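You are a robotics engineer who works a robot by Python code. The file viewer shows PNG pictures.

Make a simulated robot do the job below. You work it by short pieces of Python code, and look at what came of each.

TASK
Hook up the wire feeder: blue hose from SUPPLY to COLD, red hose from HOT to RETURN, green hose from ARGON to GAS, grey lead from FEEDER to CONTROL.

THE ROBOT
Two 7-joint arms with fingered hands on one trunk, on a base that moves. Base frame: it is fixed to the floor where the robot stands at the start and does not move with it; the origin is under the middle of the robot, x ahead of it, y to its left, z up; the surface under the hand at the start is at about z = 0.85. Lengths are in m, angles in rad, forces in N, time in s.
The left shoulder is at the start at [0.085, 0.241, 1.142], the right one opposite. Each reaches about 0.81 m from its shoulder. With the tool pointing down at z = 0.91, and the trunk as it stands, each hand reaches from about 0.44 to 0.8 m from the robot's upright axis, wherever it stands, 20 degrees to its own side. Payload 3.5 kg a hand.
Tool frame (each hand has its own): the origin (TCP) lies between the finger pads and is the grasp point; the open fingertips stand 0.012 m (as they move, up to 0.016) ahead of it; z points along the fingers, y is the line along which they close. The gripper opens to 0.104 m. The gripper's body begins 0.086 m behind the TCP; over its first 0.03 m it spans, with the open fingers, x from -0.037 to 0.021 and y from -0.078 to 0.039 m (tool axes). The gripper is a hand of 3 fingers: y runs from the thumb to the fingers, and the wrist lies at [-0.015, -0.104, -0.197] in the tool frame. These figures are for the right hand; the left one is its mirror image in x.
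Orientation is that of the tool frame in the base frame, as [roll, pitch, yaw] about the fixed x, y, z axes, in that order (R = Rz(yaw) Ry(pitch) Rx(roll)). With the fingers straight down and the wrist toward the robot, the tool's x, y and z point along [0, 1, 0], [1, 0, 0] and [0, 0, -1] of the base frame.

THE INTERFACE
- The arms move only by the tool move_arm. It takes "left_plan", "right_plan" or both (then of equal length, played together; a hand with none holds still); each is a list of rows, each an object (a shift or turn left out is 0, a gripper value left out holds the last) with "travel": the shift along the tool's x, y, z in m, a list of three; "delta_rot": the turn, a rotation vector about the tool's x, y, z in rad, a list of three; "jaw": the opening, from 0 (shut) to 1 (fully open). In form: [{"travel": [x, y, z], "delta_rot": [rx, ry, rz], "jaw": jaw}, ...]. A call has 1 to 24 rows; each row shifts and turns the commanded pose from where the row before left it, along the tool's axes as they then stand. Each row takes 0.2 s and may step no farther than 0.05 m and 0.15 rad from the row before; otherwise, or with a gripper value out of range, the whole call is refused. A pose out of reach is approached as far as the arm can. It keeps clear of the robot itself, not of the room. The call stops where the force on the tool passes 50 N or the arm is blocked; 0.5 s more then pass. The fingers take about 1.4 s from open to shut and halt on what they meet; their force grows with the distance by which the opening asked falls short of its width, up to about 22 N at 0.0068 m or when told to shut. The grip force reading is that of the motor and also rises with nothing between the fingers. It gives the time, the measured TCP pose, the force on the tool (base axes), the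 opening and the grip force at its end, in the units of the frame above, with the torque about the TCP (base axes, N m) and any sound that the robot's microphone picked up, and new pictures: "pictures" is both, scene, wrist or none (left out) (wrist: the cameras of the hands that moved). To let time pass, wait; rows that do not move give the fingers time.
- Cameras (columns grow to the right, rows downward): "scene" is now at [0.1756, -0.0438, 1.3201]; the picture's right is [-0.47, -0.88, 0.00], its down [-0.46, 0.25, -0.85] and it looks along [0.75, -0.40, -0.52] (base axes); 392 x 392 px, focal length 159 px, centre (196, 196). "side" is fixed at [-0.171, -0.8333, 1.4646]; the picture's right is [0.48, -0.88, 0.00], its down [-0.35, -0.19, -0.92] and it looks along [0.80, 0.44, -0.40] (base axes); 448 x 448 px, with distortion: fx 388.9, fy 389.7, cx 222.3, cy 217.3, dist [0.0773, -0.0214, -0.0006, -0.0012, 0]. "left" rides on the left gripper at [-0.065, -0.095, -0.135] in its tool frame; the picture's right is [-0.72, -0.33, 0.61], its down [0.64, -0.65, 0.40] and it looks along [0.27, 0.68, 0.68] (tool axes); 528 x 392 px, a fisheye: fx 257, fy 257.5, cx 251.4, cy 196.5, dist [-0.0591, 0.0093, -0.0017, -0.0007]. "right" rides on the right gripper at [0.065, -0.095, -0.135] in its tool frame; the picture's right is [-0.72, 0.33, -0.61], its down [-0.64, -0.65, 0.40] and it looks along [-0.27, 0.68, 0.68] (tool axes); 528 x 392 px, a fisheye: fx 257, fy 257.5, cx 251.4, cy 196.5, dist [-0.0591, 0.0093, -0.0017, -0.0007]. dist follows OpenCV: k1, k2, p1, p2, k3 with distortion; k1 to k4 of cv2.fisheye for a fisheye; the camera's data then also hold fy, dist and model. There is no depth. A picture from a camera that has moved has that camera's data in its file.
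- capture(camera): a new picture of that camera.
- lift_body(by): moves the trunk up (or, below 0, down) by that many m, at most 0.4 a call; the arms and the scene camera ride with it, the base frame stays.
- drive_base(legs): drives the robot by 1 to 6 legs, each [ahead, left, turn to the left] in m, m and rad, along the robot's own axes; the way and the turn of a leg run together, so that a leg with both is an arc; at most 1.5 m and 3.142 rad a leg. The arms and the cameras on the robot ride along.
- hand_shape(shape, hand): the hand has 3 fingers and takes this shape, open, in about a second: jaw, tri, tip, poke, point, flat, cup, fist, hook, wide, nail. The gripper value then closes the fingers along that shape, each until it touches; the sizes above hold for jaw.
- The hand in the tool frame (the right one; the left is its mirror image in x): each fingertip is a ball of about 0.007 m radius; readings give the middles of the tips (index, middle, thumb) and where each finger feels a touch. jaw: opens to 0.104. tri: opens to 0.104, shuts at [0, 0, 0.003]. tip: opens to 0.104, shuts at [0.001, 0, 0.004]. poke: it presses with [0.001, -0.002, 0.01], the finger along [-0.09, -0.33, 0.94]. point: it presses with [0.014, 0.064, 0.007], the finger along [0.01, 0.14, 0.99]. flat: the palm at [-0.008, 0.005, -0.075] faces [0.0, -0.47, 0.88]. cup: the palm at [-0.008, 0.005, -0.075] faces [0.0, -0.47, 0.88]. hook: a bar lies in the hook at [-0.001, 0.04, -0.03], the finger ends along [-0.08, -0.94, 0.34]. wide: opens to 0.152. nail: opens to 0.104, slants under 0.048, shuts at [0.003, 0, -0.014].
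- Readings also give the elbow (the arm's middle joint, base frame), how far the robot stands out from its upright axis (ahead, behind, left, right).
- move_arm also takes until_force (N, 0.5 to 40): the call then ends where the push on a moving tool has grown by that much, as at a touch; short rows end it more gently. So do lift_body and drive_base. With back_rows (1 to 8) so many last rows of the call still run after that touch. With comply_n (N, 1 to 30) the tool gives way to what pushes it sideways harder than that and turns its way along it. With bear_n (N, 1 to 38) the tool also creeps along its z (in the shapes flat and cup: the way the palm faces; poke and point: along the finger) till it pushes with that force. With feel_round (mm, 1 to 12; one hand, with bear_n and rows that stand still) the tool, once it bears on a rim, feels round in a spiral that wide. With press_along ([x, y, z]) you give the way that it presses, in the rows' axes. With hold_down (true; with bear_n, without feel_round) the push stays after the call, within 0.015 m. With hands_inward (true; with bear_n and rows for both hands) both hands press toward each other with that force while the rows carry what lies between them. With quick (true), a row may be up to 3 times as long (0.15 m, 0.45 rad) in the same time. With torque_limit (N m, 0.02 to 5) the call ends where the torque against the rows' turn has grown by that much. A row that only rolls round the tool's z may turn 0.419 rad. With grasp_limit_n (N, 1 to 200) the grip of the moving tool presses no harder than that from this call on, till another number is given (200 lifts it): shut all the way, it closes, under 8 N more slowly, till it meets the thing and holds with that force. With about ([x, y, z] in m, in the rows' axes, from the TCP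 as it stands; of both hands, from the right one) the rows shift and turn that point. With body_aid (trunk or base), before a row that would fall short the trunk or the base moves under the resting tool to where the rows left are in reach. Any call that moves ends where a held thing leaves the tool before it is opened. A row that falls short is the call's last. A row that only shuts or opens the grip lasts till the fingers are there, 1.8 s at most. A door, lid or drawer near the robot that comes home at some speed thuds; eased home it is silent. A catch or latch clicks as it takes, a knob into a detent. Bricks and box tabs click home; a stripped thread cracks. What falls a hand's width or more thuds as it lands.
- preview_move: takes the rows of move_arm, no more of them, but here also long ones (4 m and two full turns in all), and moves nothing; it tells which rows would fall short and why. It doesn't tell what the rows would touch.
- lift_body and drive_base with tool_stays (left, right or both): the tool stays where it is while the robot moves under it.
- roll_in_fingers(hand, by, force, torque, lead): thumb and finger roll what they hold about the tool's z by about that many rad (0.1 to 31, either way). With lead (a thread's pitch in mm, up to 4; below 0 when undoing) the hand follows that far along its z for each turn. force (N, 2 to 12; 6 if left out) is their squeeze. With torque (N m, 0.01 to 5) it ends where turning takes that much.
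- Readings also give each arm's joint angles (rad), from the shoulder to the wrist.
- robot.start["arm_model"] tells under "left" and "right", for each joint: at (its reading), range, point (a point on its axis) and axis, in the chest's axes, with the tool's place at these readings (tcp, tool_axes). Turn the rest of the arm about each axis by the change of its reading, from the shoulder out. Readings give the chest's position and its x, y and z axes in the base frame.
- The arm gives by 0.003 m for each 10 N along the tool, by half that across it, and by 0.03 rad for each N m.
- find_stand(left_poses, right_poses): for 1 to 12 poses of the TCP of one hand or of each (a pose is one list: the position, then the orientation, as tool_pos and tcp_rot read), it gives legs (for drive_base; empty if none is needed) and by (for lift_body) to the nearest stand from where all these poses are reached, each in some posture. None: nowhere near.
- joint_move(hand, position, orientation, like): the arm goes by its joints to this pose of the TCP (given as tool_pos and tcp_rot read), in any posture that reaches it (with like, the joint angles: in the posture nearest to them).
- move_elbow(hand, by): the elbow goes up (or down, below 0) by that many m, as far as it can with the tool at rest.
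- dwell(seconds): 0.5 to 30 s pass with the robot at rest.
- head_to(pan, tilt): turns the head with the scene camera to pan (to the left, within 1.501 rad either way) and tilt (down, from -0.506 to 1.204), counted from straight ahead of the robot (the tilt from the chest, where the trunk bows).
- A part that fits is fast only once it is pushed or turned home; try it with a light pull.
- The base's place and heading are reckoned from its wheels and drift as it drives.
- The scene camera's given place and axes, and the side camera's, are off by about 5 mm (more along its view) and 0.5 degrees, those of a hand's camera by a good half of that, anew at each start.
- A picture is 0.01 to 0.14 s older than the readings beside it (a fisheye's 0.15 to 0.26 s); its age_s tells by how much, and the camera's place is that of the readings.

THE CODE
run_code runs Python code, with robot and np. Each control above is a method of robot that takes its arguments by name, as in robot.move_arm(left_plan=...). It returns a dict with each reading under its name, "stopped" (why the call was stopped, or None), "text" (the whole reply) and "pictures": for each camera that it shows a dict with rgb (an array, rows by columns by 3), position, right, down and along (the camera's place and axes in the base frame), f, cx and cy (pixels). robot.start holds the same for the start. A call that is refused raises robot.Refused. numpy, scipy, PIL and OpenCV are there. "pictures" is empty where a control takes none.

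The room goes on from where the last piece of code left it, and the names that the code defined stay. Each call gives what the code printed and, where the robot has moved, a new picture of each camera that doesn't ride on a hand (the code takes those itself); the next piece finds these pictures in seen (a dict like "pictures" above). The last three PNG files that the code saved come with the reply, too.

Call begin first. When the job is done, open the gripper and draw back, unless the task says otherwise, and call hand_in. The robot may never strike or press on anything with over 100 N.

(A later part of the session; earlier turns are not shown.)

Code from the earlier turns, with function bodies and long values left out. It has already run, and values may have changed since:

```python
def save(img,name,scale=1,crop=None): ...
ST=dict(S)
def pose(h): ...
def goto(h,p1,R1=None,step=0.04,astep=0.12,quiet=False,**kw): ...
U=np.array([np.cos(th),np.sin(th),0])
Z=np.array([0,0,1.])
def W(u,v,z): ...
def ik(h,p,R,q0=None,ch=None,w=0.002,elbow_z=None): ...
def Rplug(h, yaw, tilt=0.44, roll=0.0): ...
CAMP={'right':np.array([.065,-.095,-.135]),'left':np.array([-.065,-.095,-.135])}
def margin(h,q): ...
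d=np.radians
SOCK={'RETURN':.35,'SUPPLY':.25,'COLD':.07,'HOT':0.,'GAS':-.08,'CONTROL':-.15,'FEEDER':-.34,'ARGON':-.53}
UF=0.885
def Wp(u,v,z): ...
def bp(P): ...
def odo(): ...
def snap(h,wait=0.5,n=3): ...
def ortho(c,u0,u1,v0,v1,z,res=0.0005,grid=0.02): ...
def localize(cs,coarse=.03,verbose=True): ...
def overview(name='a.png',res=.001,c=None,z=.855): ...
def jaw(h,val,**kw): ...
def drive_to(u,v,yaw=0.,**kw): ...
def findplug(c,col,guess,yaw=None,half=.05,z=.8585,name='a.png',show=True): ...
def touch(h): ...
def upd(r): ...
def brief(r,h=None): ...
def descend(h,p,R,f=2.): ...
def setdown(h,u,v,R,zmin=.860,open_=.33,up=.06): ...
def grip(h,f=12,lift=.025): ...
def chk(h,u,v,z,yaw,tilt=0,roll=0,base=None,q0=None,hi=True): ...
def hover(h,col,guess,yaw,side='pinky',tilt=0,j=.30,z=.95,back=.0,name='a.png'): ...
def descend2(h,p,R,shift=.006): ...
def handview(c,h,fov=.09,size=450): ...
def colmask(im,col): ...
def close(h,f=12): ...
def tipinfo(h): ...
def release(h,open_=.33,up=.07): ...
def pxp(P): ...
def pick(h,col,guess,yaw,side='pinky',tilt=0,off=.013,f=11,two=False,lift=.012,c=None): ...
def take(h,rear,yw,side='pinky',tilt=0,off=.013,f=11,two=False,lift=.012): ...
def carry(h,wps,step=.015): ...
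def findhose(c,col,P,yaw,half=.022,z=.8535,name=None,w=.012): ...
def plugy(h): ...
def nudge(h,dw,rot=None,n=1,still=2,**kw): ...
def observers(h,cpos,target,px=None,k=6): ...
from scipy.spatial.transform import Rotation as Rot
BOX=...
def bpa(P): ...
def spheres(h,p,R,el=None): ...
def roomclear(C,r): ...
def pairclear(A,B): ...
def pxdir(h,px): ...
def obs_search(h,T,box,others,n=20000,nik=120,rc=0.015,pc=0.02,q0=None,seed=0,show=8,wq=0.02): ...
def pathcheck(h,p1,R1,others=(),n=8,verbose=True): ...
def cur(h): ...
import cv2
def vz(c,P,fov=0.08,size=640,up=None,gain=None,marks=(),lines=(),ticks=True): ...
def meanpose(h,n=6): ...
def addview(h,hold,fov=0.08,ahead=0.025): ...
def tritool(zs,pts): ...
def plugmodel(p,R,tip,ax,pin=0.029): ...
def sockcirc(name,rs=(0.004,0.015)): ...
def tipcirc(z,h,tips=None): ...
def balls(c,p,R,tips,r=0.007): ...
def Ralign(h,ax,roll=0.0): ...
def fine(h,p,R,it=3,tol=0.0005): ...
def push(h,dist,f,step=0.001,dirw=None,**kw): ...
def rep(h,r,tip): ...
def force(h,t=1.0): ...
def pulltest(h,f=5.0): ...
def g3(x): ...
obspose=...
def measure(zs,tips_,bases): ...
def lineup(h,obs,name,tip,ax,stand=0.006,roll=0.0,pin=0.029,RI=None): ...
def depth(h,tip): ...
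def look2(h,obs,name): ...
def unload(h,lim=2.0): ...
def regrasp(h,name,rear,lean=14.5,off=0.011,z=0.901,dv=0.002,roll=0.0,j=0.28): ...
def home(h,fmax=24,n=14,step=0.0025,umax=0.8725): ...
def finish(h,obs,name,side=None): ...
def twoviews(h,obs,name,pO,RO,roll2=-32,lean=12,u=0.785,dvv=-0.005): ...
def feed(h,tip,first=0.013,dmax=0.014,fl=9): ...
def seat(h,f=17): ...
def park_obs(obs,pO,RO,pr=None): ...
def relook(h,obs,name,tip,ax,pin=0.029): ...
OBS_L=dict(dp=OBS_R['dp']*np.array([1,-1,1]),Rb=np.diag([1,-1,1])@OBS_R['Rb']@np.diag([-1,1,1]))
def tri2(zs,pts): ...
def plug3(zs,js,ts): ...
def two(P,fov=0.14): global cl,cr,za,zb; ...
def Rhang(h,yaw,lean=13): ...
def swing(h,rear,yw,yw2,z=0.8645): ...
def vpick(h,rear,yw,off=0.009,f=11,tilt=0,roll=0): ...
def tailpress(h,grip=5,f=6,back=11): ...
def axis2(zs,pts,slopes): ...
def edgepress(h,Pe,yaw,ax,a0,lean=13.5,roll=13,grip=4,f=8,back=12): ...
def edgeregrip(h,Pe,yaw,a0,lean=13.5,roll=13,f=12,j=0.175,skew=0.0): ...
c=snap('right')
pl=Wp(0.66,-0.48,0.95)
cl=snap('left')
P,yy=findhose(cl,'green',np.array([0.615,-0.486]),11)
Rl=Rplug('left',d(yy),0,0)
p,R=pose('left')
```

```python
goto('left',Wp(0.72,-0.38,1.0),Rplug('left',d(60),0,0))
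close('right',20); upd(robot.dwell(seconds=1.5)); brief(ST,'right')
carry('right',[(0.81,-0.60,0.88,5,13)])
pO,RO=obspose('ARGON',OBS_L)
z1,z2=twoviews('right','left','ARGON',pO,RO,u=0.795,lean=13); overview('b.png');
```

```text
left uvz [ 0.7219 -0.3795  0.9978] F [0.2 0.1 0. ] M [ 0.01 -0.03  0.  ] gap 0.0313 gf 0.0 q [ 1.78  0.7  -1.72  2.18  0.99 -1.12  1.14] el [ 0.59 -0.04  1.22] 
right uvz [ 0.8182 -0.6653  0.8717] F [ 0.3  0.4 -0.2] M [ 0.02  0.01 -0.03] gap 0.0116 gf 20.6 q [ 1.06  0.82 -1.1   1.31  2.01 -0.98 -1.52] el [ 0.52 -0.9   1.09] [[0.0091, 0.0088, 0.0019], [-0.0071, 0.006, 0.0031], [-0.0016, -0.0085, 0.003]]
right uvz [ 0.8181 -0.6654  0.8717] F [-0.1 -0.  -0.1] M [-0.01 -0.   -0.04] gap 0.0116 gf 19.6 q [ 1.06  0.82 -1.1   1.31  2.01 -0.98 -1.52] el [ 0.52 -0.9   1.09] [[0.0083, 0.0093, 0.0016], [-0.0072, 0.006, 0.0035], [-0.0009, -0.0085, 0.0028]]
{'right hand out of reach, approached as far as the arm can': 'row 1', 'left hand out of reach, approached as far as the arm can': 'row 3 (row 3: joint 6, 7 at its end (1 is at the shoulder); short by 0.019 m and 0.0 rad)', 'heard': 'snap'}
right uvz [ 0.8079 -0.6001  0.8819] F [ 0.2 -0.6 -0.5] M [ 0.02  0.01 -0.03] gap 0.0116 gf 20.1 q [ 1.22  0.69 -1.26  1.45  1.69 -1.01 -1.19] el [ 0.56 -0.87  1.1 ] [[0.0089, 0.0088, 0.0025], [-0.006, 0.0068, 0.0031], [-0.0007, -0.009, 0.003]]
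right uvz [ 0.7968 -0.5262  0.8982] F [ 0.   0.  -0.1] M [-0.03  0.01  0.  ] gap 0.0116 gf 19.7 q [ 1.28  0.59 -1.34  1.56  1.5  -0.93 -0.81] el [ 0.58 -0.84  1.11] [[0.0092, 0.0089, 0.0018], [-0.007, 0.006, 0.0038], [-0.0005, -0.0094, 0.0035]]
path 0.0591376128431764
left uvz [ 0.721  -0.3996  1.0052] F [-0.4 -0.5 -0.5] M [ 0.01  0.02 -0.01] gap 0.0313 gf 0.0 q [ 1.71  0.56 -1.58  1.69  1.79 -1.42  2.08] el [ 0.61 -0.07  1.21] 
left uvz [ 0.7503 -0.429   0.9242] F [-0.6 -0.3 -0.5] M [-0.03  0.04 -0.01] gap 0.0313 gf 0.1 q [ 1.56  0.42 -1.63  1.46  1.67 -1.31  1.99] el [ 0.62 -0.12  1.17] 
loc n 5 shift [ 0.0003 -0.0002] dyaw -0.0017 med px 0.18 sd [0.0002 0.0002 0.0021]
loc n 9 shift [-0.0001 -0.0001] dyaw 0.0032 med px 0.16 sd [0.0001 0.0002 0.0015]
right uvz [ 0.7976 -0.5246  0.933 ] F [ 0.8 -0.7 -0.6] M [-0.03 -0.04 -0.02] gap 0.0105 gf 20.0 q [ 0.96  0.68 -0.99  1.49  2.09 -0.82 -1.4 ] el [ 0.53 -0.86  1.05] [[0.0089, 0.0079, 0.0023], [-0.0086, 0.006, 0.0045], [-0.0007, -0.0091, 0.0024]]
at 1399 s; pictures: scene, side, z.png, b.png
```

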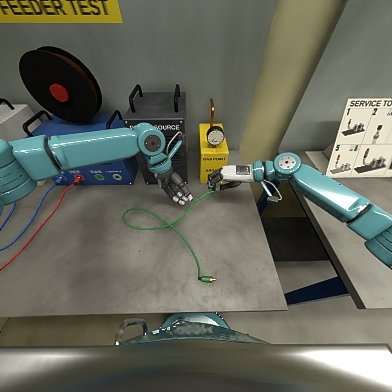

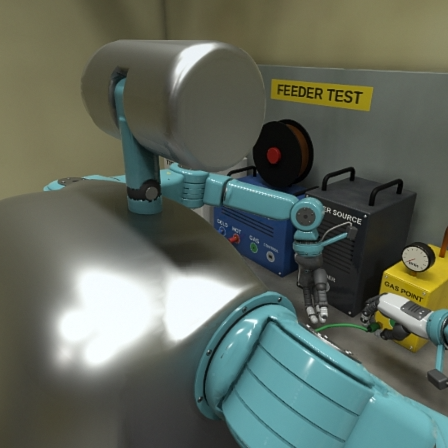

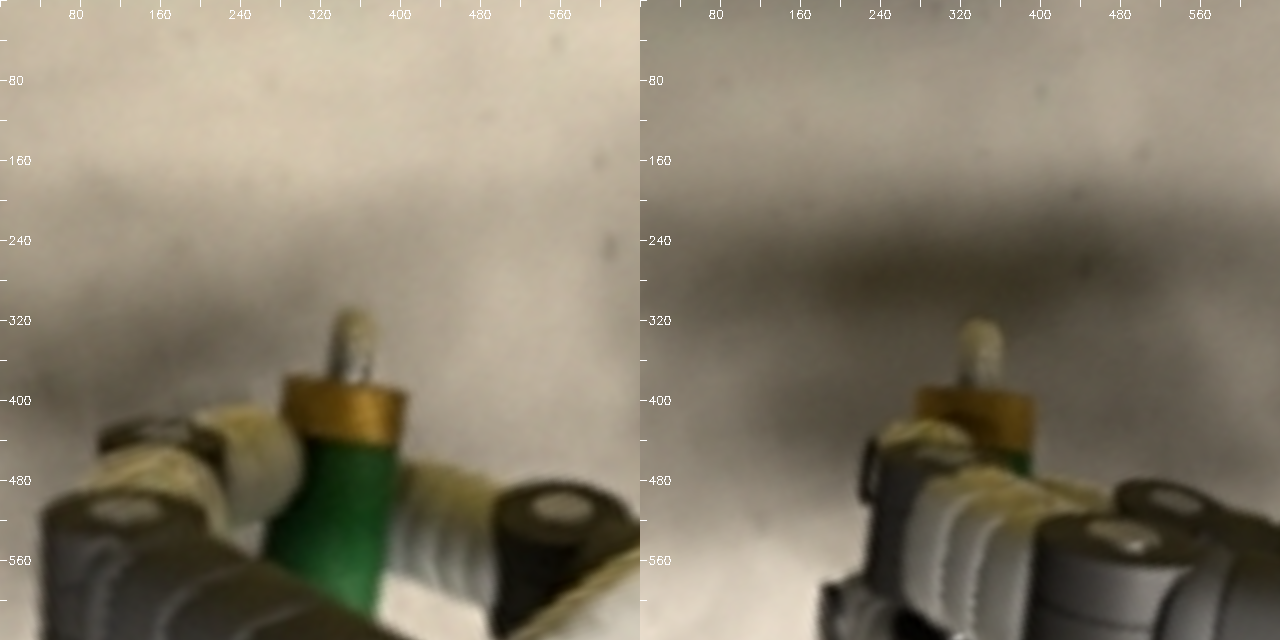

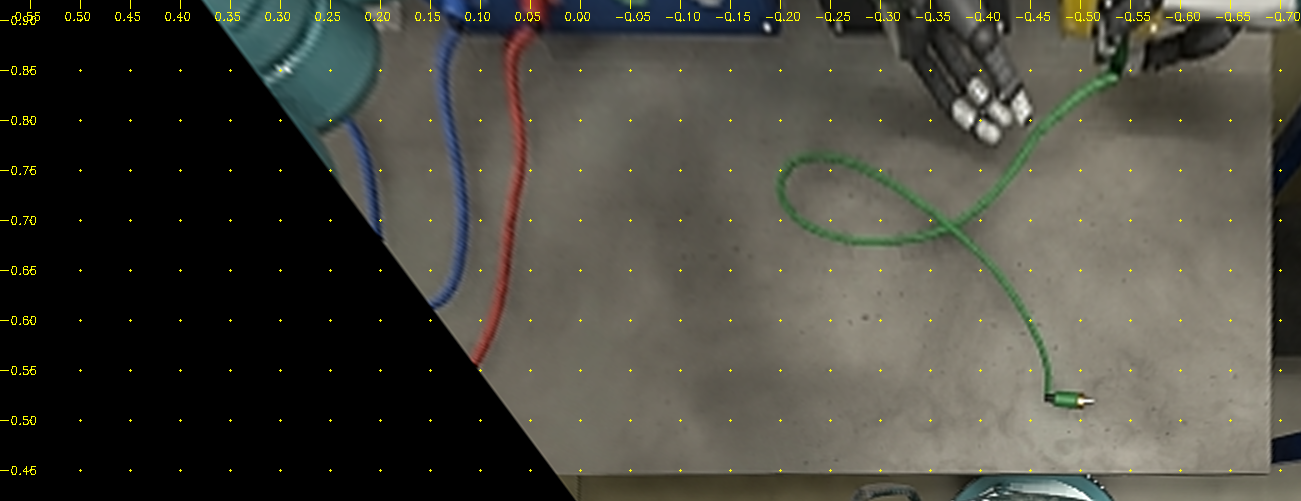

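```python
tip,ax0=measure([z1,z2],[(356,306),(341,317)],[(346,383),(337,392)])
ax=axis2([z1,z2],[(346,383),(337,392)],[0.136,0.05]); print('axis at x=0',tip-ax*tip[0]/ax[0])
RI=Ralign('right',ax,d(22))
q,e,ea,el,wr=ik('right',Wp(UF+0.0095,-0.53,0.9)-RI@tip,RI); print(q.round(2),e,margin('right',q))
def handpts(h):
    P=[[x,y,z] for x,y,z in [(-0.016,0.011,0.004),(-0.019,0.02,-0.015),(-0.021,0.033,-0.04),(-0.024,0.035,-0.07),(-0.028,0.02,-0.09),(-0.028,-0.01,-0.10),(-0.028,-0.03,-0.115),(-0.012,-0.04,-0.04),(-0.015,-0.05,-0.08),(-0.008,-0.02,0.0)]]
    for ph in np.linspace(-1.2,1.2,7): P.append([-0.015-0.034*np.cos(ph),-0.05-0.88*0.034*np.sin(ph),-0.128+0.47*0.034*np.sin(ph)])
    for s_ in (0.03,0.06,0.08):
        for ph in np.linspace(-1.2,1.2,5): P.append([-0.015-0.042*np.cos(ph),-0.05-0.6*s_-0.88*0.042*np.sin(ph),-0.128-0.8*s_+0.47*0.042*np.sin(ph)])
    P=np.array(P); 
    if h=='left': P[:,0]*=-1
    return P
def faceclear(h,name,tip,RI,pin):
    p=Wp(UF+pin,SOCK[name],0.9)-RI@tip; C=bpa(p+handpts(h)@RI.T); out=[]
    for c in C:
        for u0,u1,v0,v1,zt in BOX[:3]+[(0.885,1.2,-0.58,-0.48,1.012)]:
            if v0-0.004<c[1]<v1+0.004 and c[2]<zt+0.004: out.append((round(u0-c[0],4),c.round(3)))
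    out.sort(key=lambda x:x[0]); print('face clearance',out[:3])
faceclear('right','ARGON',tip,RI,0.0095)
S_,RI,a=lineup('right','left','ARGON',tip,ax,stand=0.013,pin=0.0095,RI=RI)
```

```text
tip [-0.0262 -0.0048  0.0075] [np.float64(0.67), np.float64(0.67)] base [-0.0169 -0.0032  0.0052] [np.float64(0.6), np.float64(0.6)] len 0.0097 yaw/pitch [-9.1 13.7]
axis yaw/pitch [-9.6 14.1]
axis at x=0 [ 0.     -0.0002  0.0008]
[ 1.16  0.41 -1.04  0.93  2.04 -1.1  -1.71] 3.623580701272355e-05 0.8080811191089428
face clearance [(np.float64(0.0037), array([ 0.881, -0.518,  0.906])), (np.float64(0.007), array([ 0.878, -0.517,  0.927])), (np.float64(0.0072), array([ 0.878, -0.548,  0.896]))]
right uvz [ 0.8423 -0.5283  0.9007] F [ 0.3 -0.4  0.6] M [-0.05 -0.02  0.  ] gap 0.0105 gf 19.9 q [ 1.1   0.49 -1.03  1.13  2.   -1.04 -1.62] el [ 0.57 -0.81  1.07] [[0.0091, 0.0085, 0.0023], [-0.0074, 0.0056, 0.0033], [-0.0006, -0.0094, 0.0031]]
tip now [ 0.8706 -0.5287  0.9   ] [ 1.    -0.     0.003]
at 1403 s; pictures: scene, side, z.png
```

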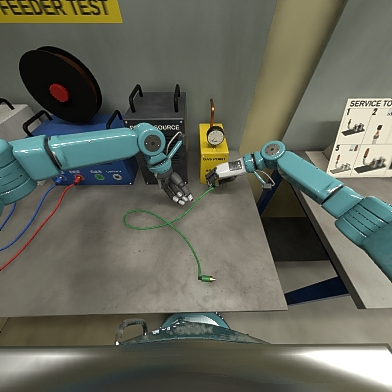

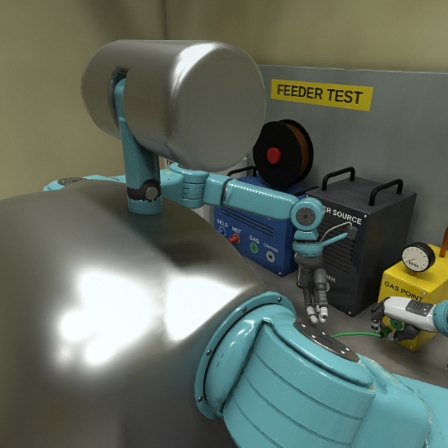

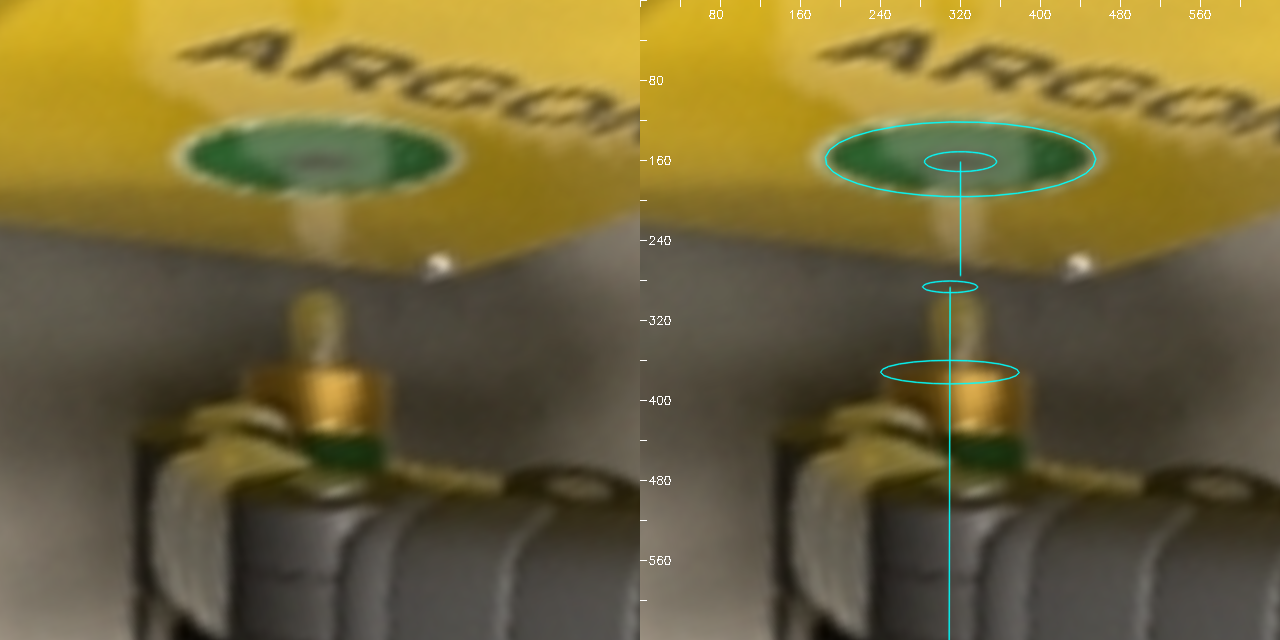

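```python
def lowpose(obs,pO,RO,dv=0.11,dz=-0.03,rot=24):
    s=1 if obs=='left' else -1
    cam=pO+RO@CAMP[obs]+W(0,s*dv,dz); R2=Rot.from_rotvec(-U*s*d(rot)).as_matrix()@RO
    return cam-R2@CAMP[obs],R2
pL,RL2=lowpose('left',pO,RO); print(bp(pL),bp(pL+RL2@CAMP['left']))
w=pathcheck('left',pL,RL2,[cur('right')],n=3)
zA=a
if w>0.012:
    goto('left',pL,RL2,step=0.02,astep=0.08)
    zB=relook('right','left','ARGON',tip,ax,pin=0.0095)
```

```text
[ 0.7503 -0.3838  0.9103] [ 0.8267 -0.3153  1.055 ]
0.33 [ 0.75  -0.413  0.92 ] e 0.000 m 0.80 rc 0.024 pc 0.080 [ 1.48  0.53 -1.58  1.5   1.71 -1.21  1.88] [ 0.61 -0.08  1.15]
0.67 [ 0.75  -0.399  0.915] e 0.000 m 0.88 rc 0.018 pc 0.093 [ 1.4   0.62 -1.53  1.5   1.78 -1.13  1.73] [ 0.59 -0.06  1.13]
1.00 [ 0.75  -0.384  0.91 ] e 0.000 m 0.93 rc 0.008 pc 0.107 [ 1.3   0.68 -1.46  1.47  1.88 -1.08  1.54] [ 0.58 -0.04  1.12]
at 1403 s; pictures: none, as the robot has not moved
```

```python
pL=pL+W(-0.012,0,0.004)
w=pathcheck('left',pL,RL2,[cur('right')],n=3,verbose=False); print(w)
goto('left',pL,RL2,step=0.02,astep=0.08)
zB=relook('right','left','ARGON',tip,ax,pin=0.0095)
```

```text
0.01168246371015147
left uvz [ 0.738  -0.3838  0.9149] F [ 0.3  0.1 -0.7] M [-0.03 -0.01  0.01] gap 0.0313 gf 0.1 q [ 1.3   0.7  -1.46  1.53  1.87 -1.07  1.58] el [ 0.57 -0.04  1.12] 
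tip now [ 0.8706 -0.5287  0.9   ] [ 1.    -0.     0.003]
at 1405 s; pictures: scene, side, z.png
```

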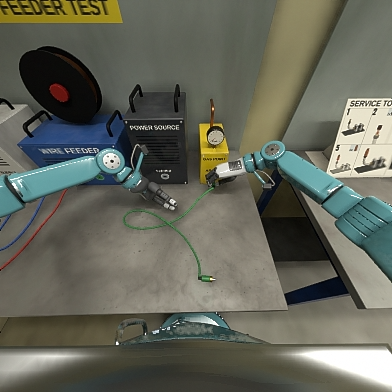

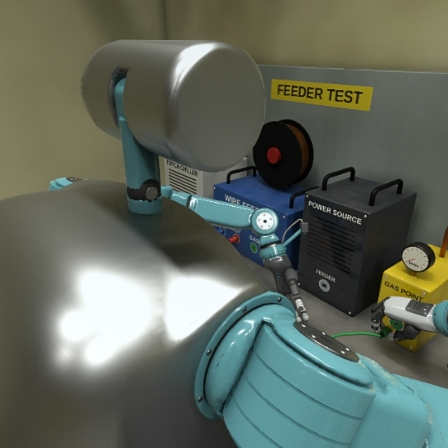

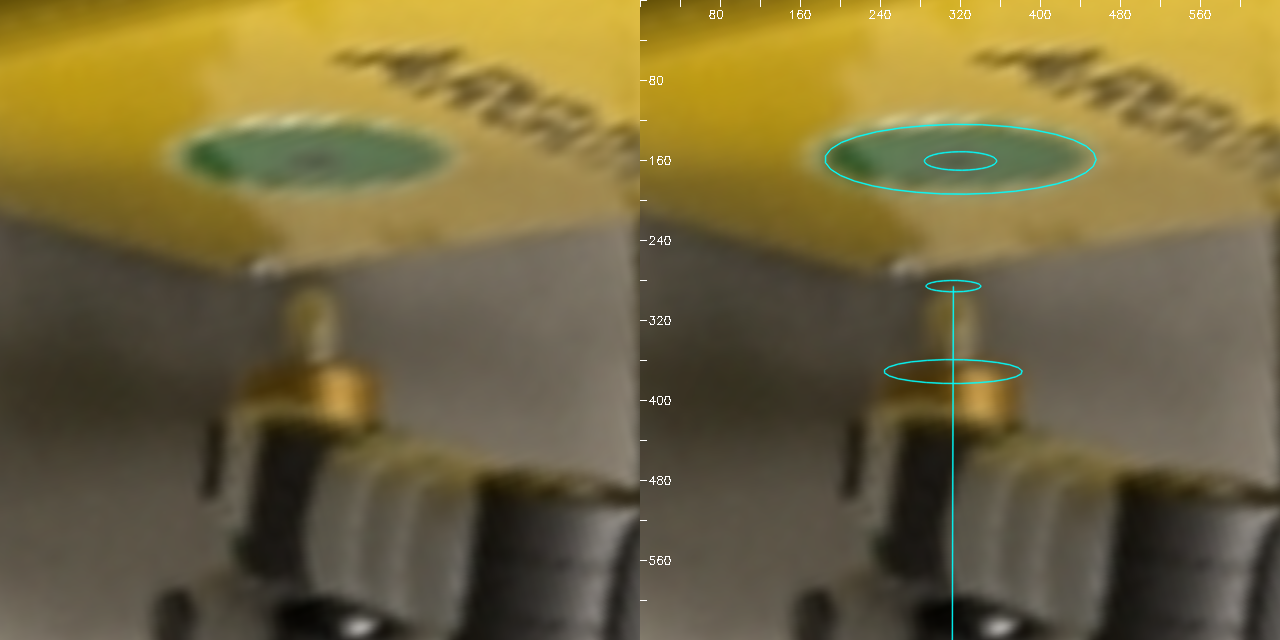

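```python
r=push('right',0.019,3,step=0.0012); rep('right',r,tip)
F,r2=force('right',0.5); print(F.round(1))
zB=relook('right','left','ARGON',tip,ax,pin=0.0095)
```

```text
tip [ 0.8859 -0.5277  0.8994] F [ 0.4 -0.  -0.4] M [-0.01  0.05  0.  ] gap 0.0111 gf 20.2 [[0.009, 0.0076, 0.0025], [-0.0098, 0.0061, 0.0025], [-0.0023, -0.0093, 0.0037]] | stop: stopped in row 16 (right hand): the force on the tool changed by as much as was asked; the commanded pose now lies on the row's line, as far along as the tool got | heard: None
[-0.1  0.7 -1.5]
tip now [ 0.8864 -0.5304  0.9006] [ 1.    -0.     0.002]
at 1410 s; pictures: scene, side, z.png
```

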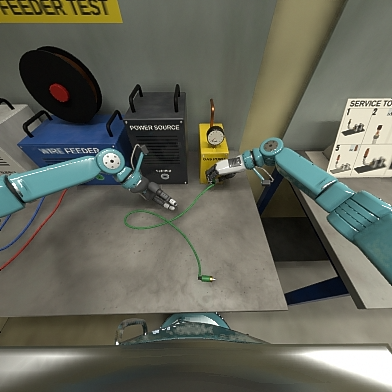

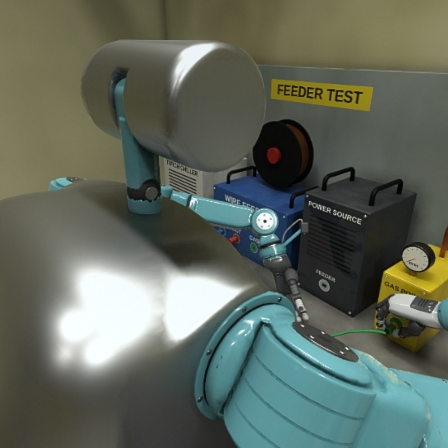

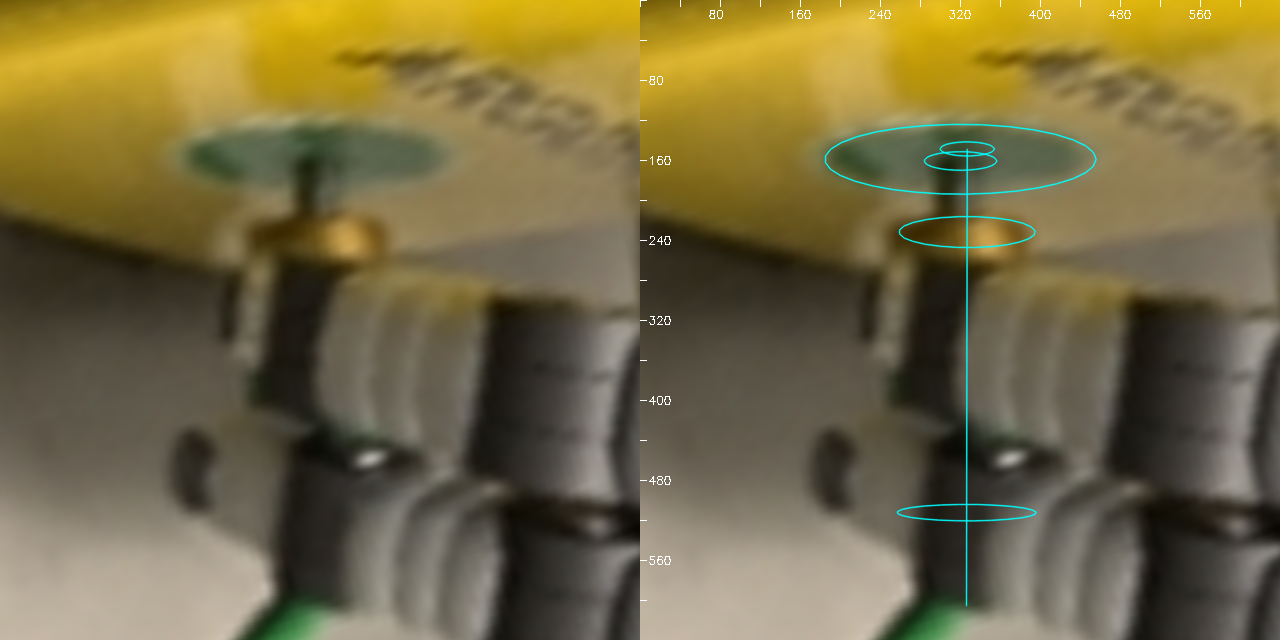

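```python
s=home('right',fmax=21,step=0.002,umax=0.871); print('snap',s)
zB=relook('right','left','ARGON',tip,ax,pin=0.0095)
```

```text
tip [ 0.8592 -0.5304  0.9008] F [-3.7 -1.2 -0.5] M [-0.    0.01 -0.03] gap 0.0106 gf 20.2 [[0.0089, 0.0092, 0.0011], [-0.0077, 0.0064, 0.0031], [-0.0009, -0.0095, 0.003]] | stop: None | heard: None
 tip [ 0.8593 -0.53    0.9   ] F [-4.8 -0.6  0.1] M [ 0.01  0.   -0.03] gap 0.0106 gf 20.0 [[0.0097, 0.0072, 0.0014], [-0.0078, 0.0058, 0.0031], [-0.0008, -0.0085, 0.0028]] | stop: None | heard: None
 tip [ 0.86   -0.5301  0.8997] F [-6.4 -0.2 -0.3] M [-0.02 -0.02  0.01] gap 0.0106 gf 20.3 [[0.0084, 0.0078, 0.002], [-0.0078, 0.006, 0.0031], [-0.0005, -0.0093, 0.0035]] | stop: None | heard: None
 tip [ 0.8623 -0.5288  0.9004] F [-9.4 -0.5  0.6] M [ 0.02 -0.03  0.01] gap 0.0106 gf 19.8 [[0.0094, 0.0079, 0.0015], [-0.0088, 0.0061, 0.0029], [-0.0007, -0.0085, 0.0029]] | stop: None | heard: None
 tip [ 0.8628 -0.5298  0.9016] F [-11.8   0.    0.3] M [-0.    0.03  0.01] gap 0.0106 gf 19.9 [[0.0096, 0.0092, 0.0022], [-0.0079, 0.006, 0.0032], [0.0, -0.0087, 0.0028]] | stop: None | heard: None
 tip [ 0.8647 -0.5286  0.9014] F [-12.8   1.7  -0.4] M [-0.01 -0.    0.04] gap 0.0113 gf 19.9 [[0.0092, 0.0093, 0.0027], [-0.0082, 0.0062, 0.0027], [0.0, -0.0082, 0.0015]] | stop: None | heard: None
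 tip [ 0.8681 -0.5297  0.9018] F [-9.2 -1.1 -0.3] M [0.01 0.03 0.  ] gap 0.011 gf 20.3 [[0.0092, 0.0089, 0.0026], [-0.0078, 0.0057, 0.0035], [-0.0005, -0.0077, 0.002]] | stop: None | heard: snap
snap True
tip now [ 0.8959 -0.5297  0.9001] [ 1.     0.006 -0.003]
at 1418 s; pictures: scene, side, z.png
```

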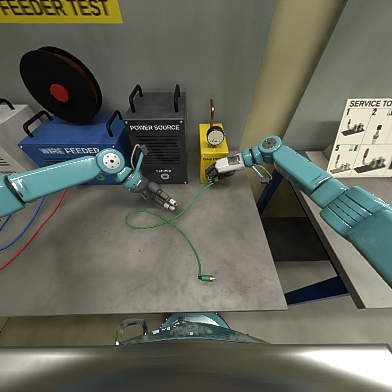

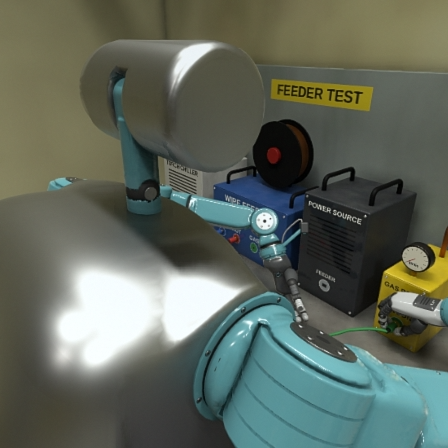

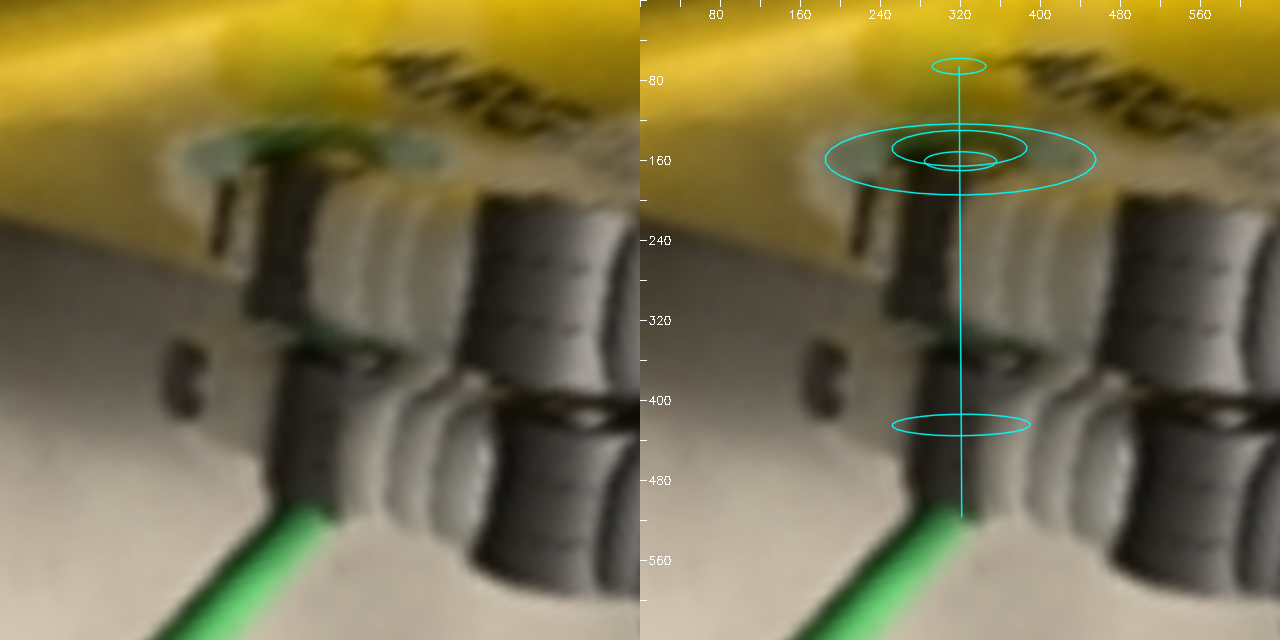

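```python
seat('right',f=15); finish('right','left','ARGON'); overview('b.png');
```

```text
tip [ 0.8685 -0.5298  0.9023] F [-15.1  -0.4  -0.1] M [ 0.    0.   -0.04] gap 0.0108 gf 20.0 [[0.0091, 0.0084, 0.0027], [-0.0076, 0.0053, 0.0034], [-0.0008, -0.008, 0.0031]] | stop: None | heard: None
  pull [ 0.     -0.0001  0.    ] [-15.2  -1.6  -0.6] None
  pull [ 0.     -0.0005 -0.0007] [-10.6  -0.2  -0.9] None
  pull [-0.0003 -0.0008 -0.0008] [-8.7 -0.4  0.2] None
  pull [-0.0018 -0.0005 -0.001 ] [-6.9 -0.8 -0.2] None
  pull [-0.0019 -0.0004 -0.0011] [-7.1 -0.9  0.7] None
  pull [-0.0016 -0.0015 -0.0012] [-2.3  0.1  0.3] None
  pull [-0.0017 -0.0017 -0.0012] [-1.1 -1.4 -0.9] None
  pull [-0.0029 -0.0012 -0.0008] [ 1.5 -0.2  0.4] None
  pull [-0.0032 -0.0014 -0.001 ] [ 4.  -0.6 -0.1] None
 held at [ 4.4  0.6 -1. ] [-0.0034 -0.0013 -0.0012]
 relaxed [ 3.  -0.2 -0.7]
right uvz [ 0.7845 -0.5522  0.9884] F [ 0.5  0.  -0.2] M [-0.01 -0.    0.  ] gap 0.0325 gf 0.1 q [ 1.13  0.76 -1.    1.61  1.97 -1.   -1.29] el [ 0.54 -0.88  1.1 ]
at 1433 s; pictures: scene, side, z.png, b.png
```

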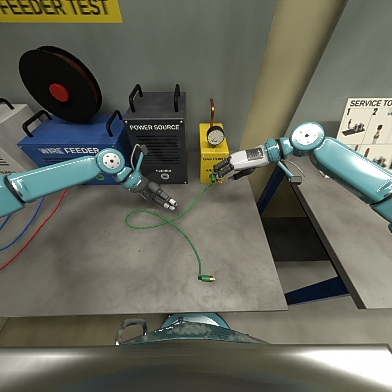

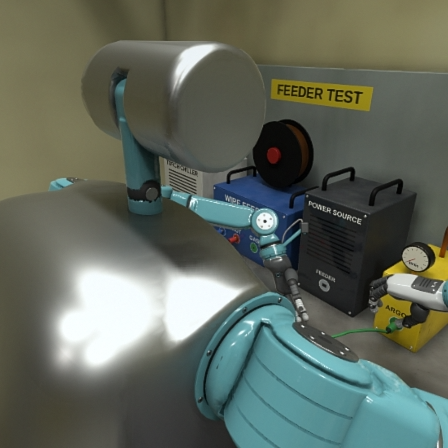

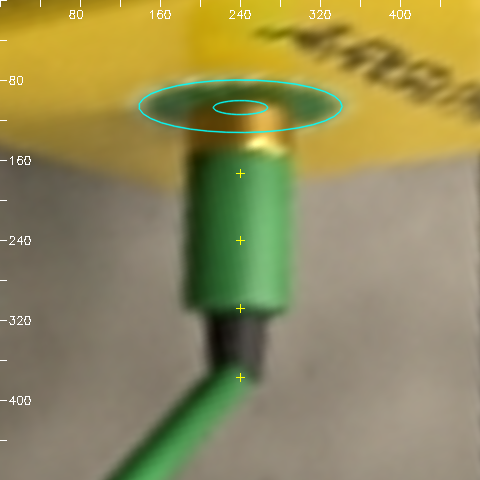

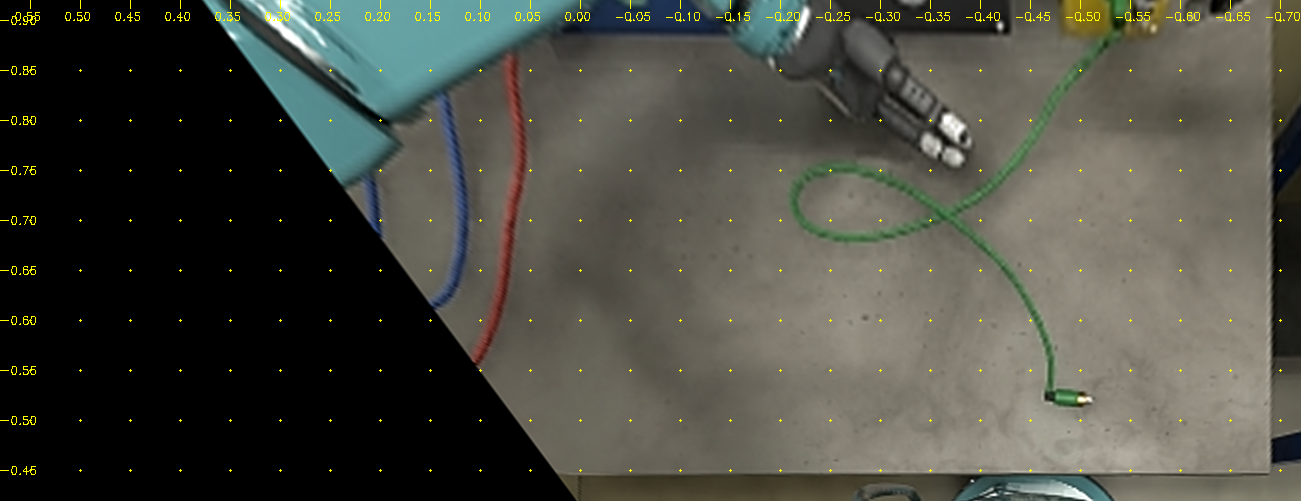

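```python
goto('left',pL+W(-0.03,0.02,0.08),RL2,quiet=True)
goto('left',Wp(0.70,-0.20,1.05),Rplug('left',d(20),d(10),0))
goto('right',Wp(0.72,-0.66,1.03),Rplug('right',d(-60),d(5),0))
for b in [(0.03,-0.38),(0.06,-0.33),(0.0,-0.35)]:
    chk('right',0.522,-0.49,0.863,-97,0,0,base=b); chk('right',0.452,-0.62,0.861,-90,13.5,13,base=b)
```

```text
left uvz [ 0.6998 -0.2011  1.0513] F [-0.5  0.4  0.1] M [-0.04 -0.01 -0.02] gap 0.0313 gf 0.1 q [ 1.46  1.33 -1.17  2.17  1.73 -1.08 -0.45] el [0.44 0.08 1.2 ] 
right uvz [ 0.7221 -0.6577  1.0314] F [0.5 0.3 0. ] M [0.04 0.04 0.01] gap 0.0325 gf 0.1 q [ 1.36  1.07 -1.1   2.26  1.12 -1.31  0.6 ] el [ 0.49 -0.94  1.16] 
right (0.522, -0.49, 0.863, -97) base (0.03, -0.38) q [ 0.53  0.32 -0.85  1.69  0.02 -1.39  0.98] err 0.000 0.000 marg 0.62 el [ 0.22 -0.69  1.03]
right (0.452, -0.62, 0.861, -90) base (0.03, -0.38) q [ 0.1   0.64 -0.7   2.06 -0.32 -1.23  0.9 ] err 0.000 0.000 marg 0.45 el [ 0.11 -0.79  1.04]
right (0.522, -0.49, 0.863, -97) base (0.06, -0.33) q [ 0.39  0.45 -0.75  1.87  0.04 -1.38  0.94] err 0.000 0.000 marg 0.63 el [ 0.22 -0.69  1.03]
right (0.452, -0.62, 0.861, -90) base (0.06, -0.33) q [-0.17  0.65 -0.41  2.15 -0.29 -1.07  0.77] err 0.000 0.000 marg 0.37 el [ 0.07 -0.74  1.04]
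right (0.522, -0.49, 0.863, -97) base (0.0, -0.35) q [ 0.57  0.35 -0.8   1.61  0.09 -1.31  0.91] err 0.000 0.000 marg 0.70 el [ 0.2  -0.67  1.04]
right (0.452, -0.62, 0.861, -90) base (0.0, -0.35) q [ 0.11  0.63 -0.58  1.98 -0.23 -1.13  0.81] err 0.000 0.000 marg 0.53 el [ 0.08 -0.76  1.04]
at 1441 s; pictures: scene, side
```

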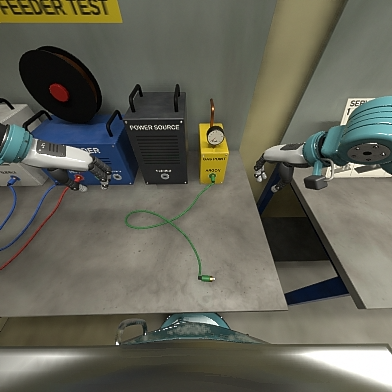

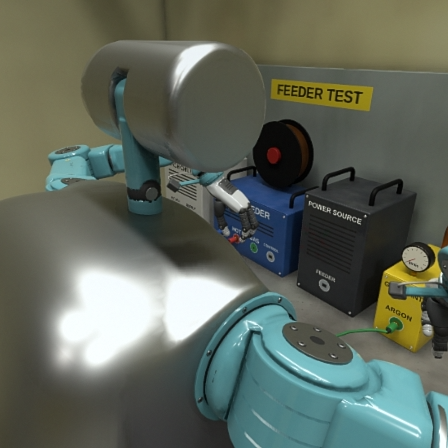

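```python
print(bp(np.array([-0.171,-0.8333,1.4646])))
drive_to(0.02,-0.37)
cl=snap('left'); cr=snap('right'); localize([cl,cr]); print(odo())
c,(rear,yw)=hover('right','green',np.array([0.523,-0.478]),-97,tilt=0,j=0.29)
save(ortho(c,0.42,0.66,-0.66,-0.40,0.85,res=0.0004),'b.png')
```

```text
[ 0.1508 -0.8302  1.4646]
left uvz [ 0.4535 -0.1235  1.0514] F [ 0.6  0.1 -0.5] M [-0.02  0.    0.02] gap 0.0313 gf 0.1 q [ 1.46  1.32 -1.17  2.16  1.73 -1.08 -0.45] el [0.2  0.16 1.2 ] 
right uvz [ 0.4753 -0.5779  1.0328] F [-0.1  0.4 -0.1] M [-0.01  0.02  0.  ] gap 0.0325 gf 0.0 q [ 1.36  1.07 -1.1   2.27  1.12 -1.31  0.6 ] el [ 0.25 -0.87  1.17] 
base [ 0.0269 -0.365  -0.0087]
loc n 11 shift [ 0.0009 -0.0021] dyaw -0.0051 med px 0.24 sd [0.0008 0.0003 0.005 ]
loc n 18 shift [-0.     -0.0003] dyaw 0.0008 med px 0.12 sd [0.0006 0.0003 0.004 ]
[ 0.0263 -0.3662 -0.0045]
right uvz [ 0.5214 -0.4983  0.9499] F [-0.2  0.9  0.2] M [-0.   -0.02  0.01] gap 0.0325 gf 0.1 q [ 1.23  0.6  -1.25  2.05  0.6  -1.68  1.36] el [ 0.33 -0.76  1.1 ] 
green rear [ 0.5253 -0.4746] yaw -96.1 score 1.30
at 1447 s; pictures: scene, side, a.png, b.png
```

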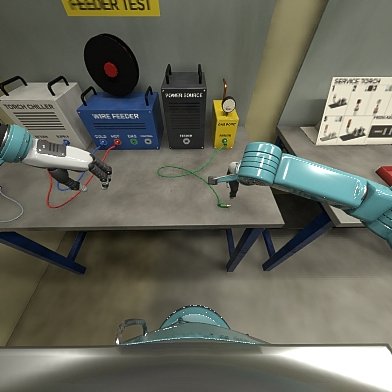

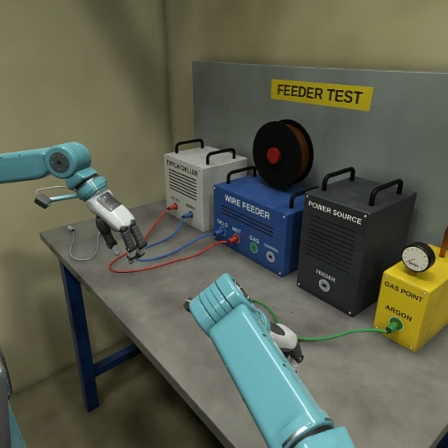

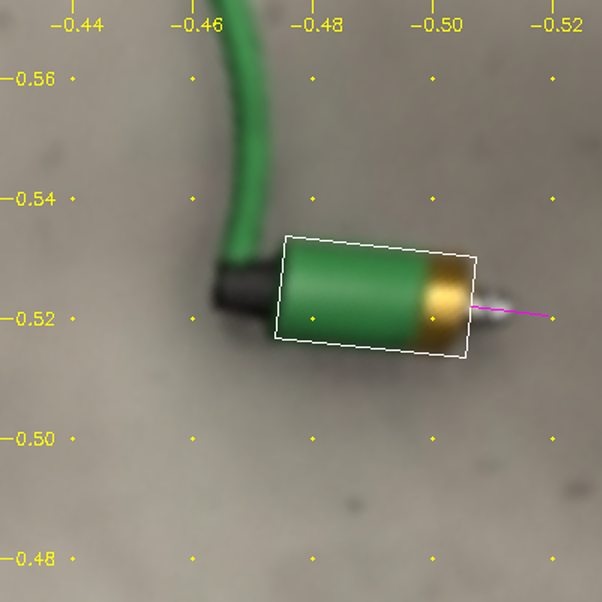

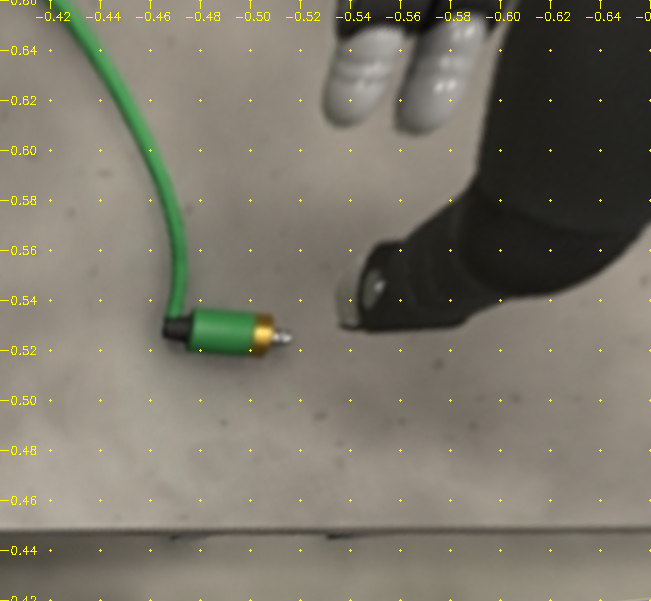

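```python
vpick('right',rear,yw,off=0.014)
if ST['right_finger_gap']>0.006:
    carry('right',[(0.50,-0.56,0.876,-92,4),(0.465,-0.62,0.876,-90,8)])
    Rg=Rplug('right',d(-90),d(13.5),d(13))
    goto('right',Wp(0.432,-0.635,0.874),Rg,step=0.008,astep=0.06)
    goto('right',Wp(0.452,-0.64,0.872),Rg,step=0.005)
c=snap('right'); p,R=c['ttool']; print(bp(p))
save(np.hstack([vz(c,p,fov=0.09,size=480,up=-R[:,0])['im'],cv2.resize(ortho(c,0.42,0.52,-0.66,-0.56,0.85,res=0.0002,grid=0.01),(480,480))]),'z.png'); overview('b.png');
```

```text
right uvz [ 0.5284 -0.4875  0.8621] F [ 1.4 -0.6  0.8] M [0.01 0.   0.01] gap 0.0325 gf 0.1 q [ 1.11  0.57 -1.37  1.9   0.44 -1.47  1.39] el [ 0.31 -0.75  1.06] [None, None, [0.004, -0.0268, 0.0117]]
STOPPED stopped in row 8 (right hand): the force on the tool changed by as much as was asked; the commanded pose now l
want [ 0.5248 -0.4886  0.8615]
right uvz [ 0.5265 -0.4872  0.8626] F [-1.3  0.3  3.6] M [ 0.03  0.04 -0.01] gap 0.0087 gf 8.3 q [ 1.11  0.57 -1.37  1.9   0.44 -1.47  1.39] el [ 0.32 -0.75  1.07] [[0.0089, 0.0047, 0.0039], [-0.0087, 0.0059, 0.004], [0.0022, -0.0147, 0.0072]]
right uvz [ 0.5277 -0.4871  0.8735] F [ 0.  -0.1  0.8] M [ 0.01  0.01 -0.01] gap 0.0109 gf 10.7 q [ 1.12  0.57 -1.35  1.92  0.46 -1.5   1.39] el [ 0.32 -0.75  1.07] [[0.0085, 0.0054, 0.0034], [-0.0091, 0.0074, 0.0047], [-0.0003, -0.0089, 0.0027]]
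  tips [[0.009, 0.0109, 0.0026], [-0.0089, 0.0119, 0.0034], [0.0004, -0.0146, 0.0031]]
right uvz [ 0.4971 -0.5611  0.8763] F [ 0.3  0.6 -0.3] M [0.01 0.03 0.02] gap 0.0109 gf 10.6 q [ 1.11  0.82 -1.38  2.1   0.47 -1.45  1.3 ] el [ 0.28 -0.81  1.09] [[0.0093, 0.0057, 0.0028], [-0.0074, 0.007, 0.0041], [0.0002, -0.0085, 0.0027]]
right uvz [ 0.4662 -0.622   0.8749] F [-1.1 -0.   0.3] M [0.04 0.02 0.02] gap 0.0105 gf 11.1 q [ 1.07  1.03 -1.38  2.24  0.45 -1.39  1.23] el [ 0.23 -0.86  1.11] [[0.0097, 0.0059, 0.005], [-0.0093, 0.0074, 0.0032], [-0.0002, -0.0088, 0.0027]]
right uvz [ 0.433  -0.6345  0.8745] F [ 0.3 -0.6 -0.7] M [-0.03 -0.01  0.  ] gap 0.009 gf 10.9 q [ 0.92  1.09 -1.48  2.42 -0.02 -1.51  1.38] el [ 0.2  -0.87  1.09] [[0.0097, 0.0064, 0.0041], [-0.0092, 0.0077, 0.0044], [-0.0002, -0.0086, 0.0035]]
right uvz [ 0.4533 -0.6388  0.873 ] F [-0.8 -0.1 -0.3] M [ 0.01 -0.01  0.02] gap 0.009 gf 10.9 q [ 0.96  1.08 -1.49  2.35  0.01 -1.46  1.39] el [ 0.21 -0.86  1.1 ] [[0.009, 0.0061, 0.0046], [-0.0094, 0.007, 0.0043], [0.0002, -0.01, 0.0032]]
[ 0.4527 -0.639   0.8722]
at 1462 s; pictures: scene, side, z.png, b.png
```

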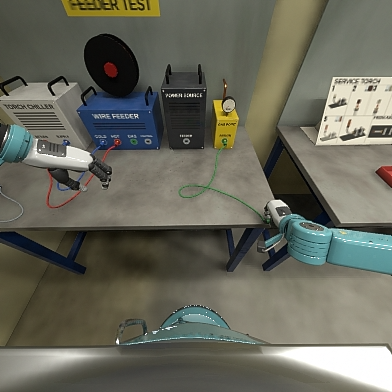

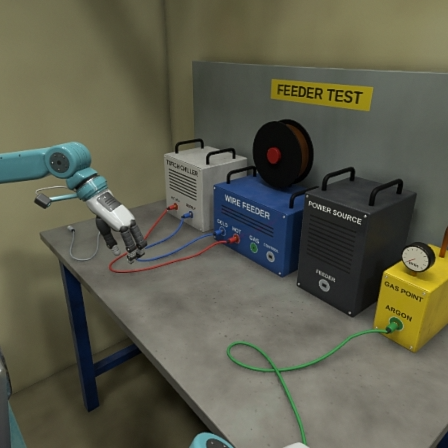

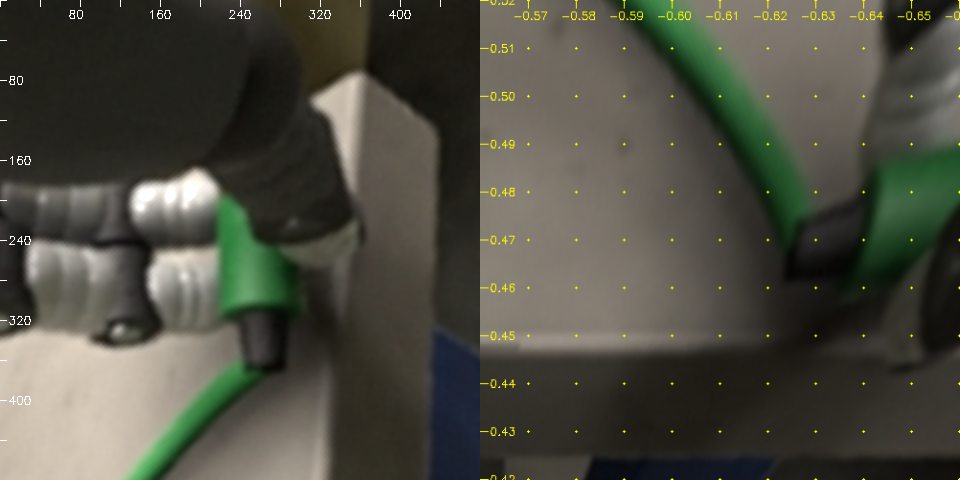

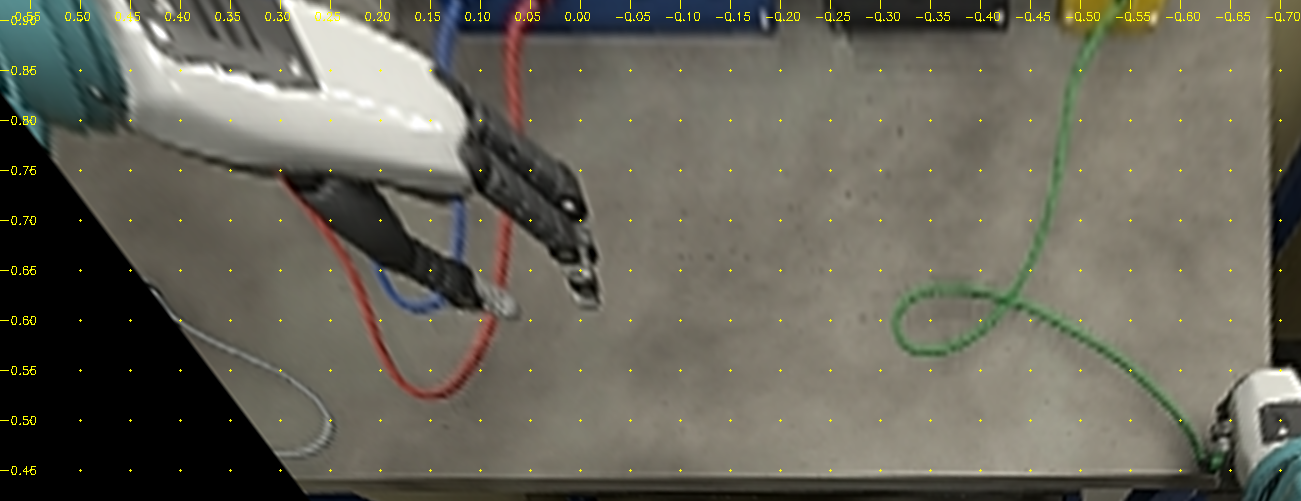

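```python
c=edgeregrip('right',(0.4538,-0.64),-90,np.array([0,-0.001,0.0048]),skew=2,j=0.15)
p,R=c['ttool']; print(bp(p))
save(np.hstack([vz(c,p,fov=0.06,size=480,up=-R[:,0])['im'],cv2.resize(ortho(c,0.425,0.485,-0.67,-0.61,0.8578,res=0.000125,grid=0.01),(480,480))]),'z.png')
```

```text
right uvz [ 0.4542 -0.6377  0.8662] F [0.5 0.7 0.9] M [ 0.01 -0.01  0.  ] gap 0.0089 gf 11.1 q [ 0.94  1.04 -1.48  2.33 -0.01 -1.49  1.41] el [ 0.22 -0.86  1.09] [[0.0087, 0.0067, 0.0033], [-0.0082, 0.0066, 0.0036], [-0.0003, -0.0091, 0.0027]]
STOPPED stopped in row 13 (right hand): the force on the tool changed by as much as was asked; the commanded pose now 
axis pt [ 0.4542 -0.6388  0.8614]
right uvz [ 0.4548 -0.6391  0.8607] F [ 0.7 -0.3  1.6] M [ 0.02  0.01 -0.02] gap 0.0171 gf 0.1 q [ 0.93  1.04 -1.49  2.32 -0.02 -1.48  1.41] el [ 0.22 -0.86  1.09] [[0.0127, 0.0151, 0.0117], None, None]
STOPPED stopped in row 8 (right hand): the force on the tool changed by as much as was asked; the commanded pose now l
[ 0.4546 -0.638   0.8613]
at 1470 s; pictures: scene, side, z.png
```

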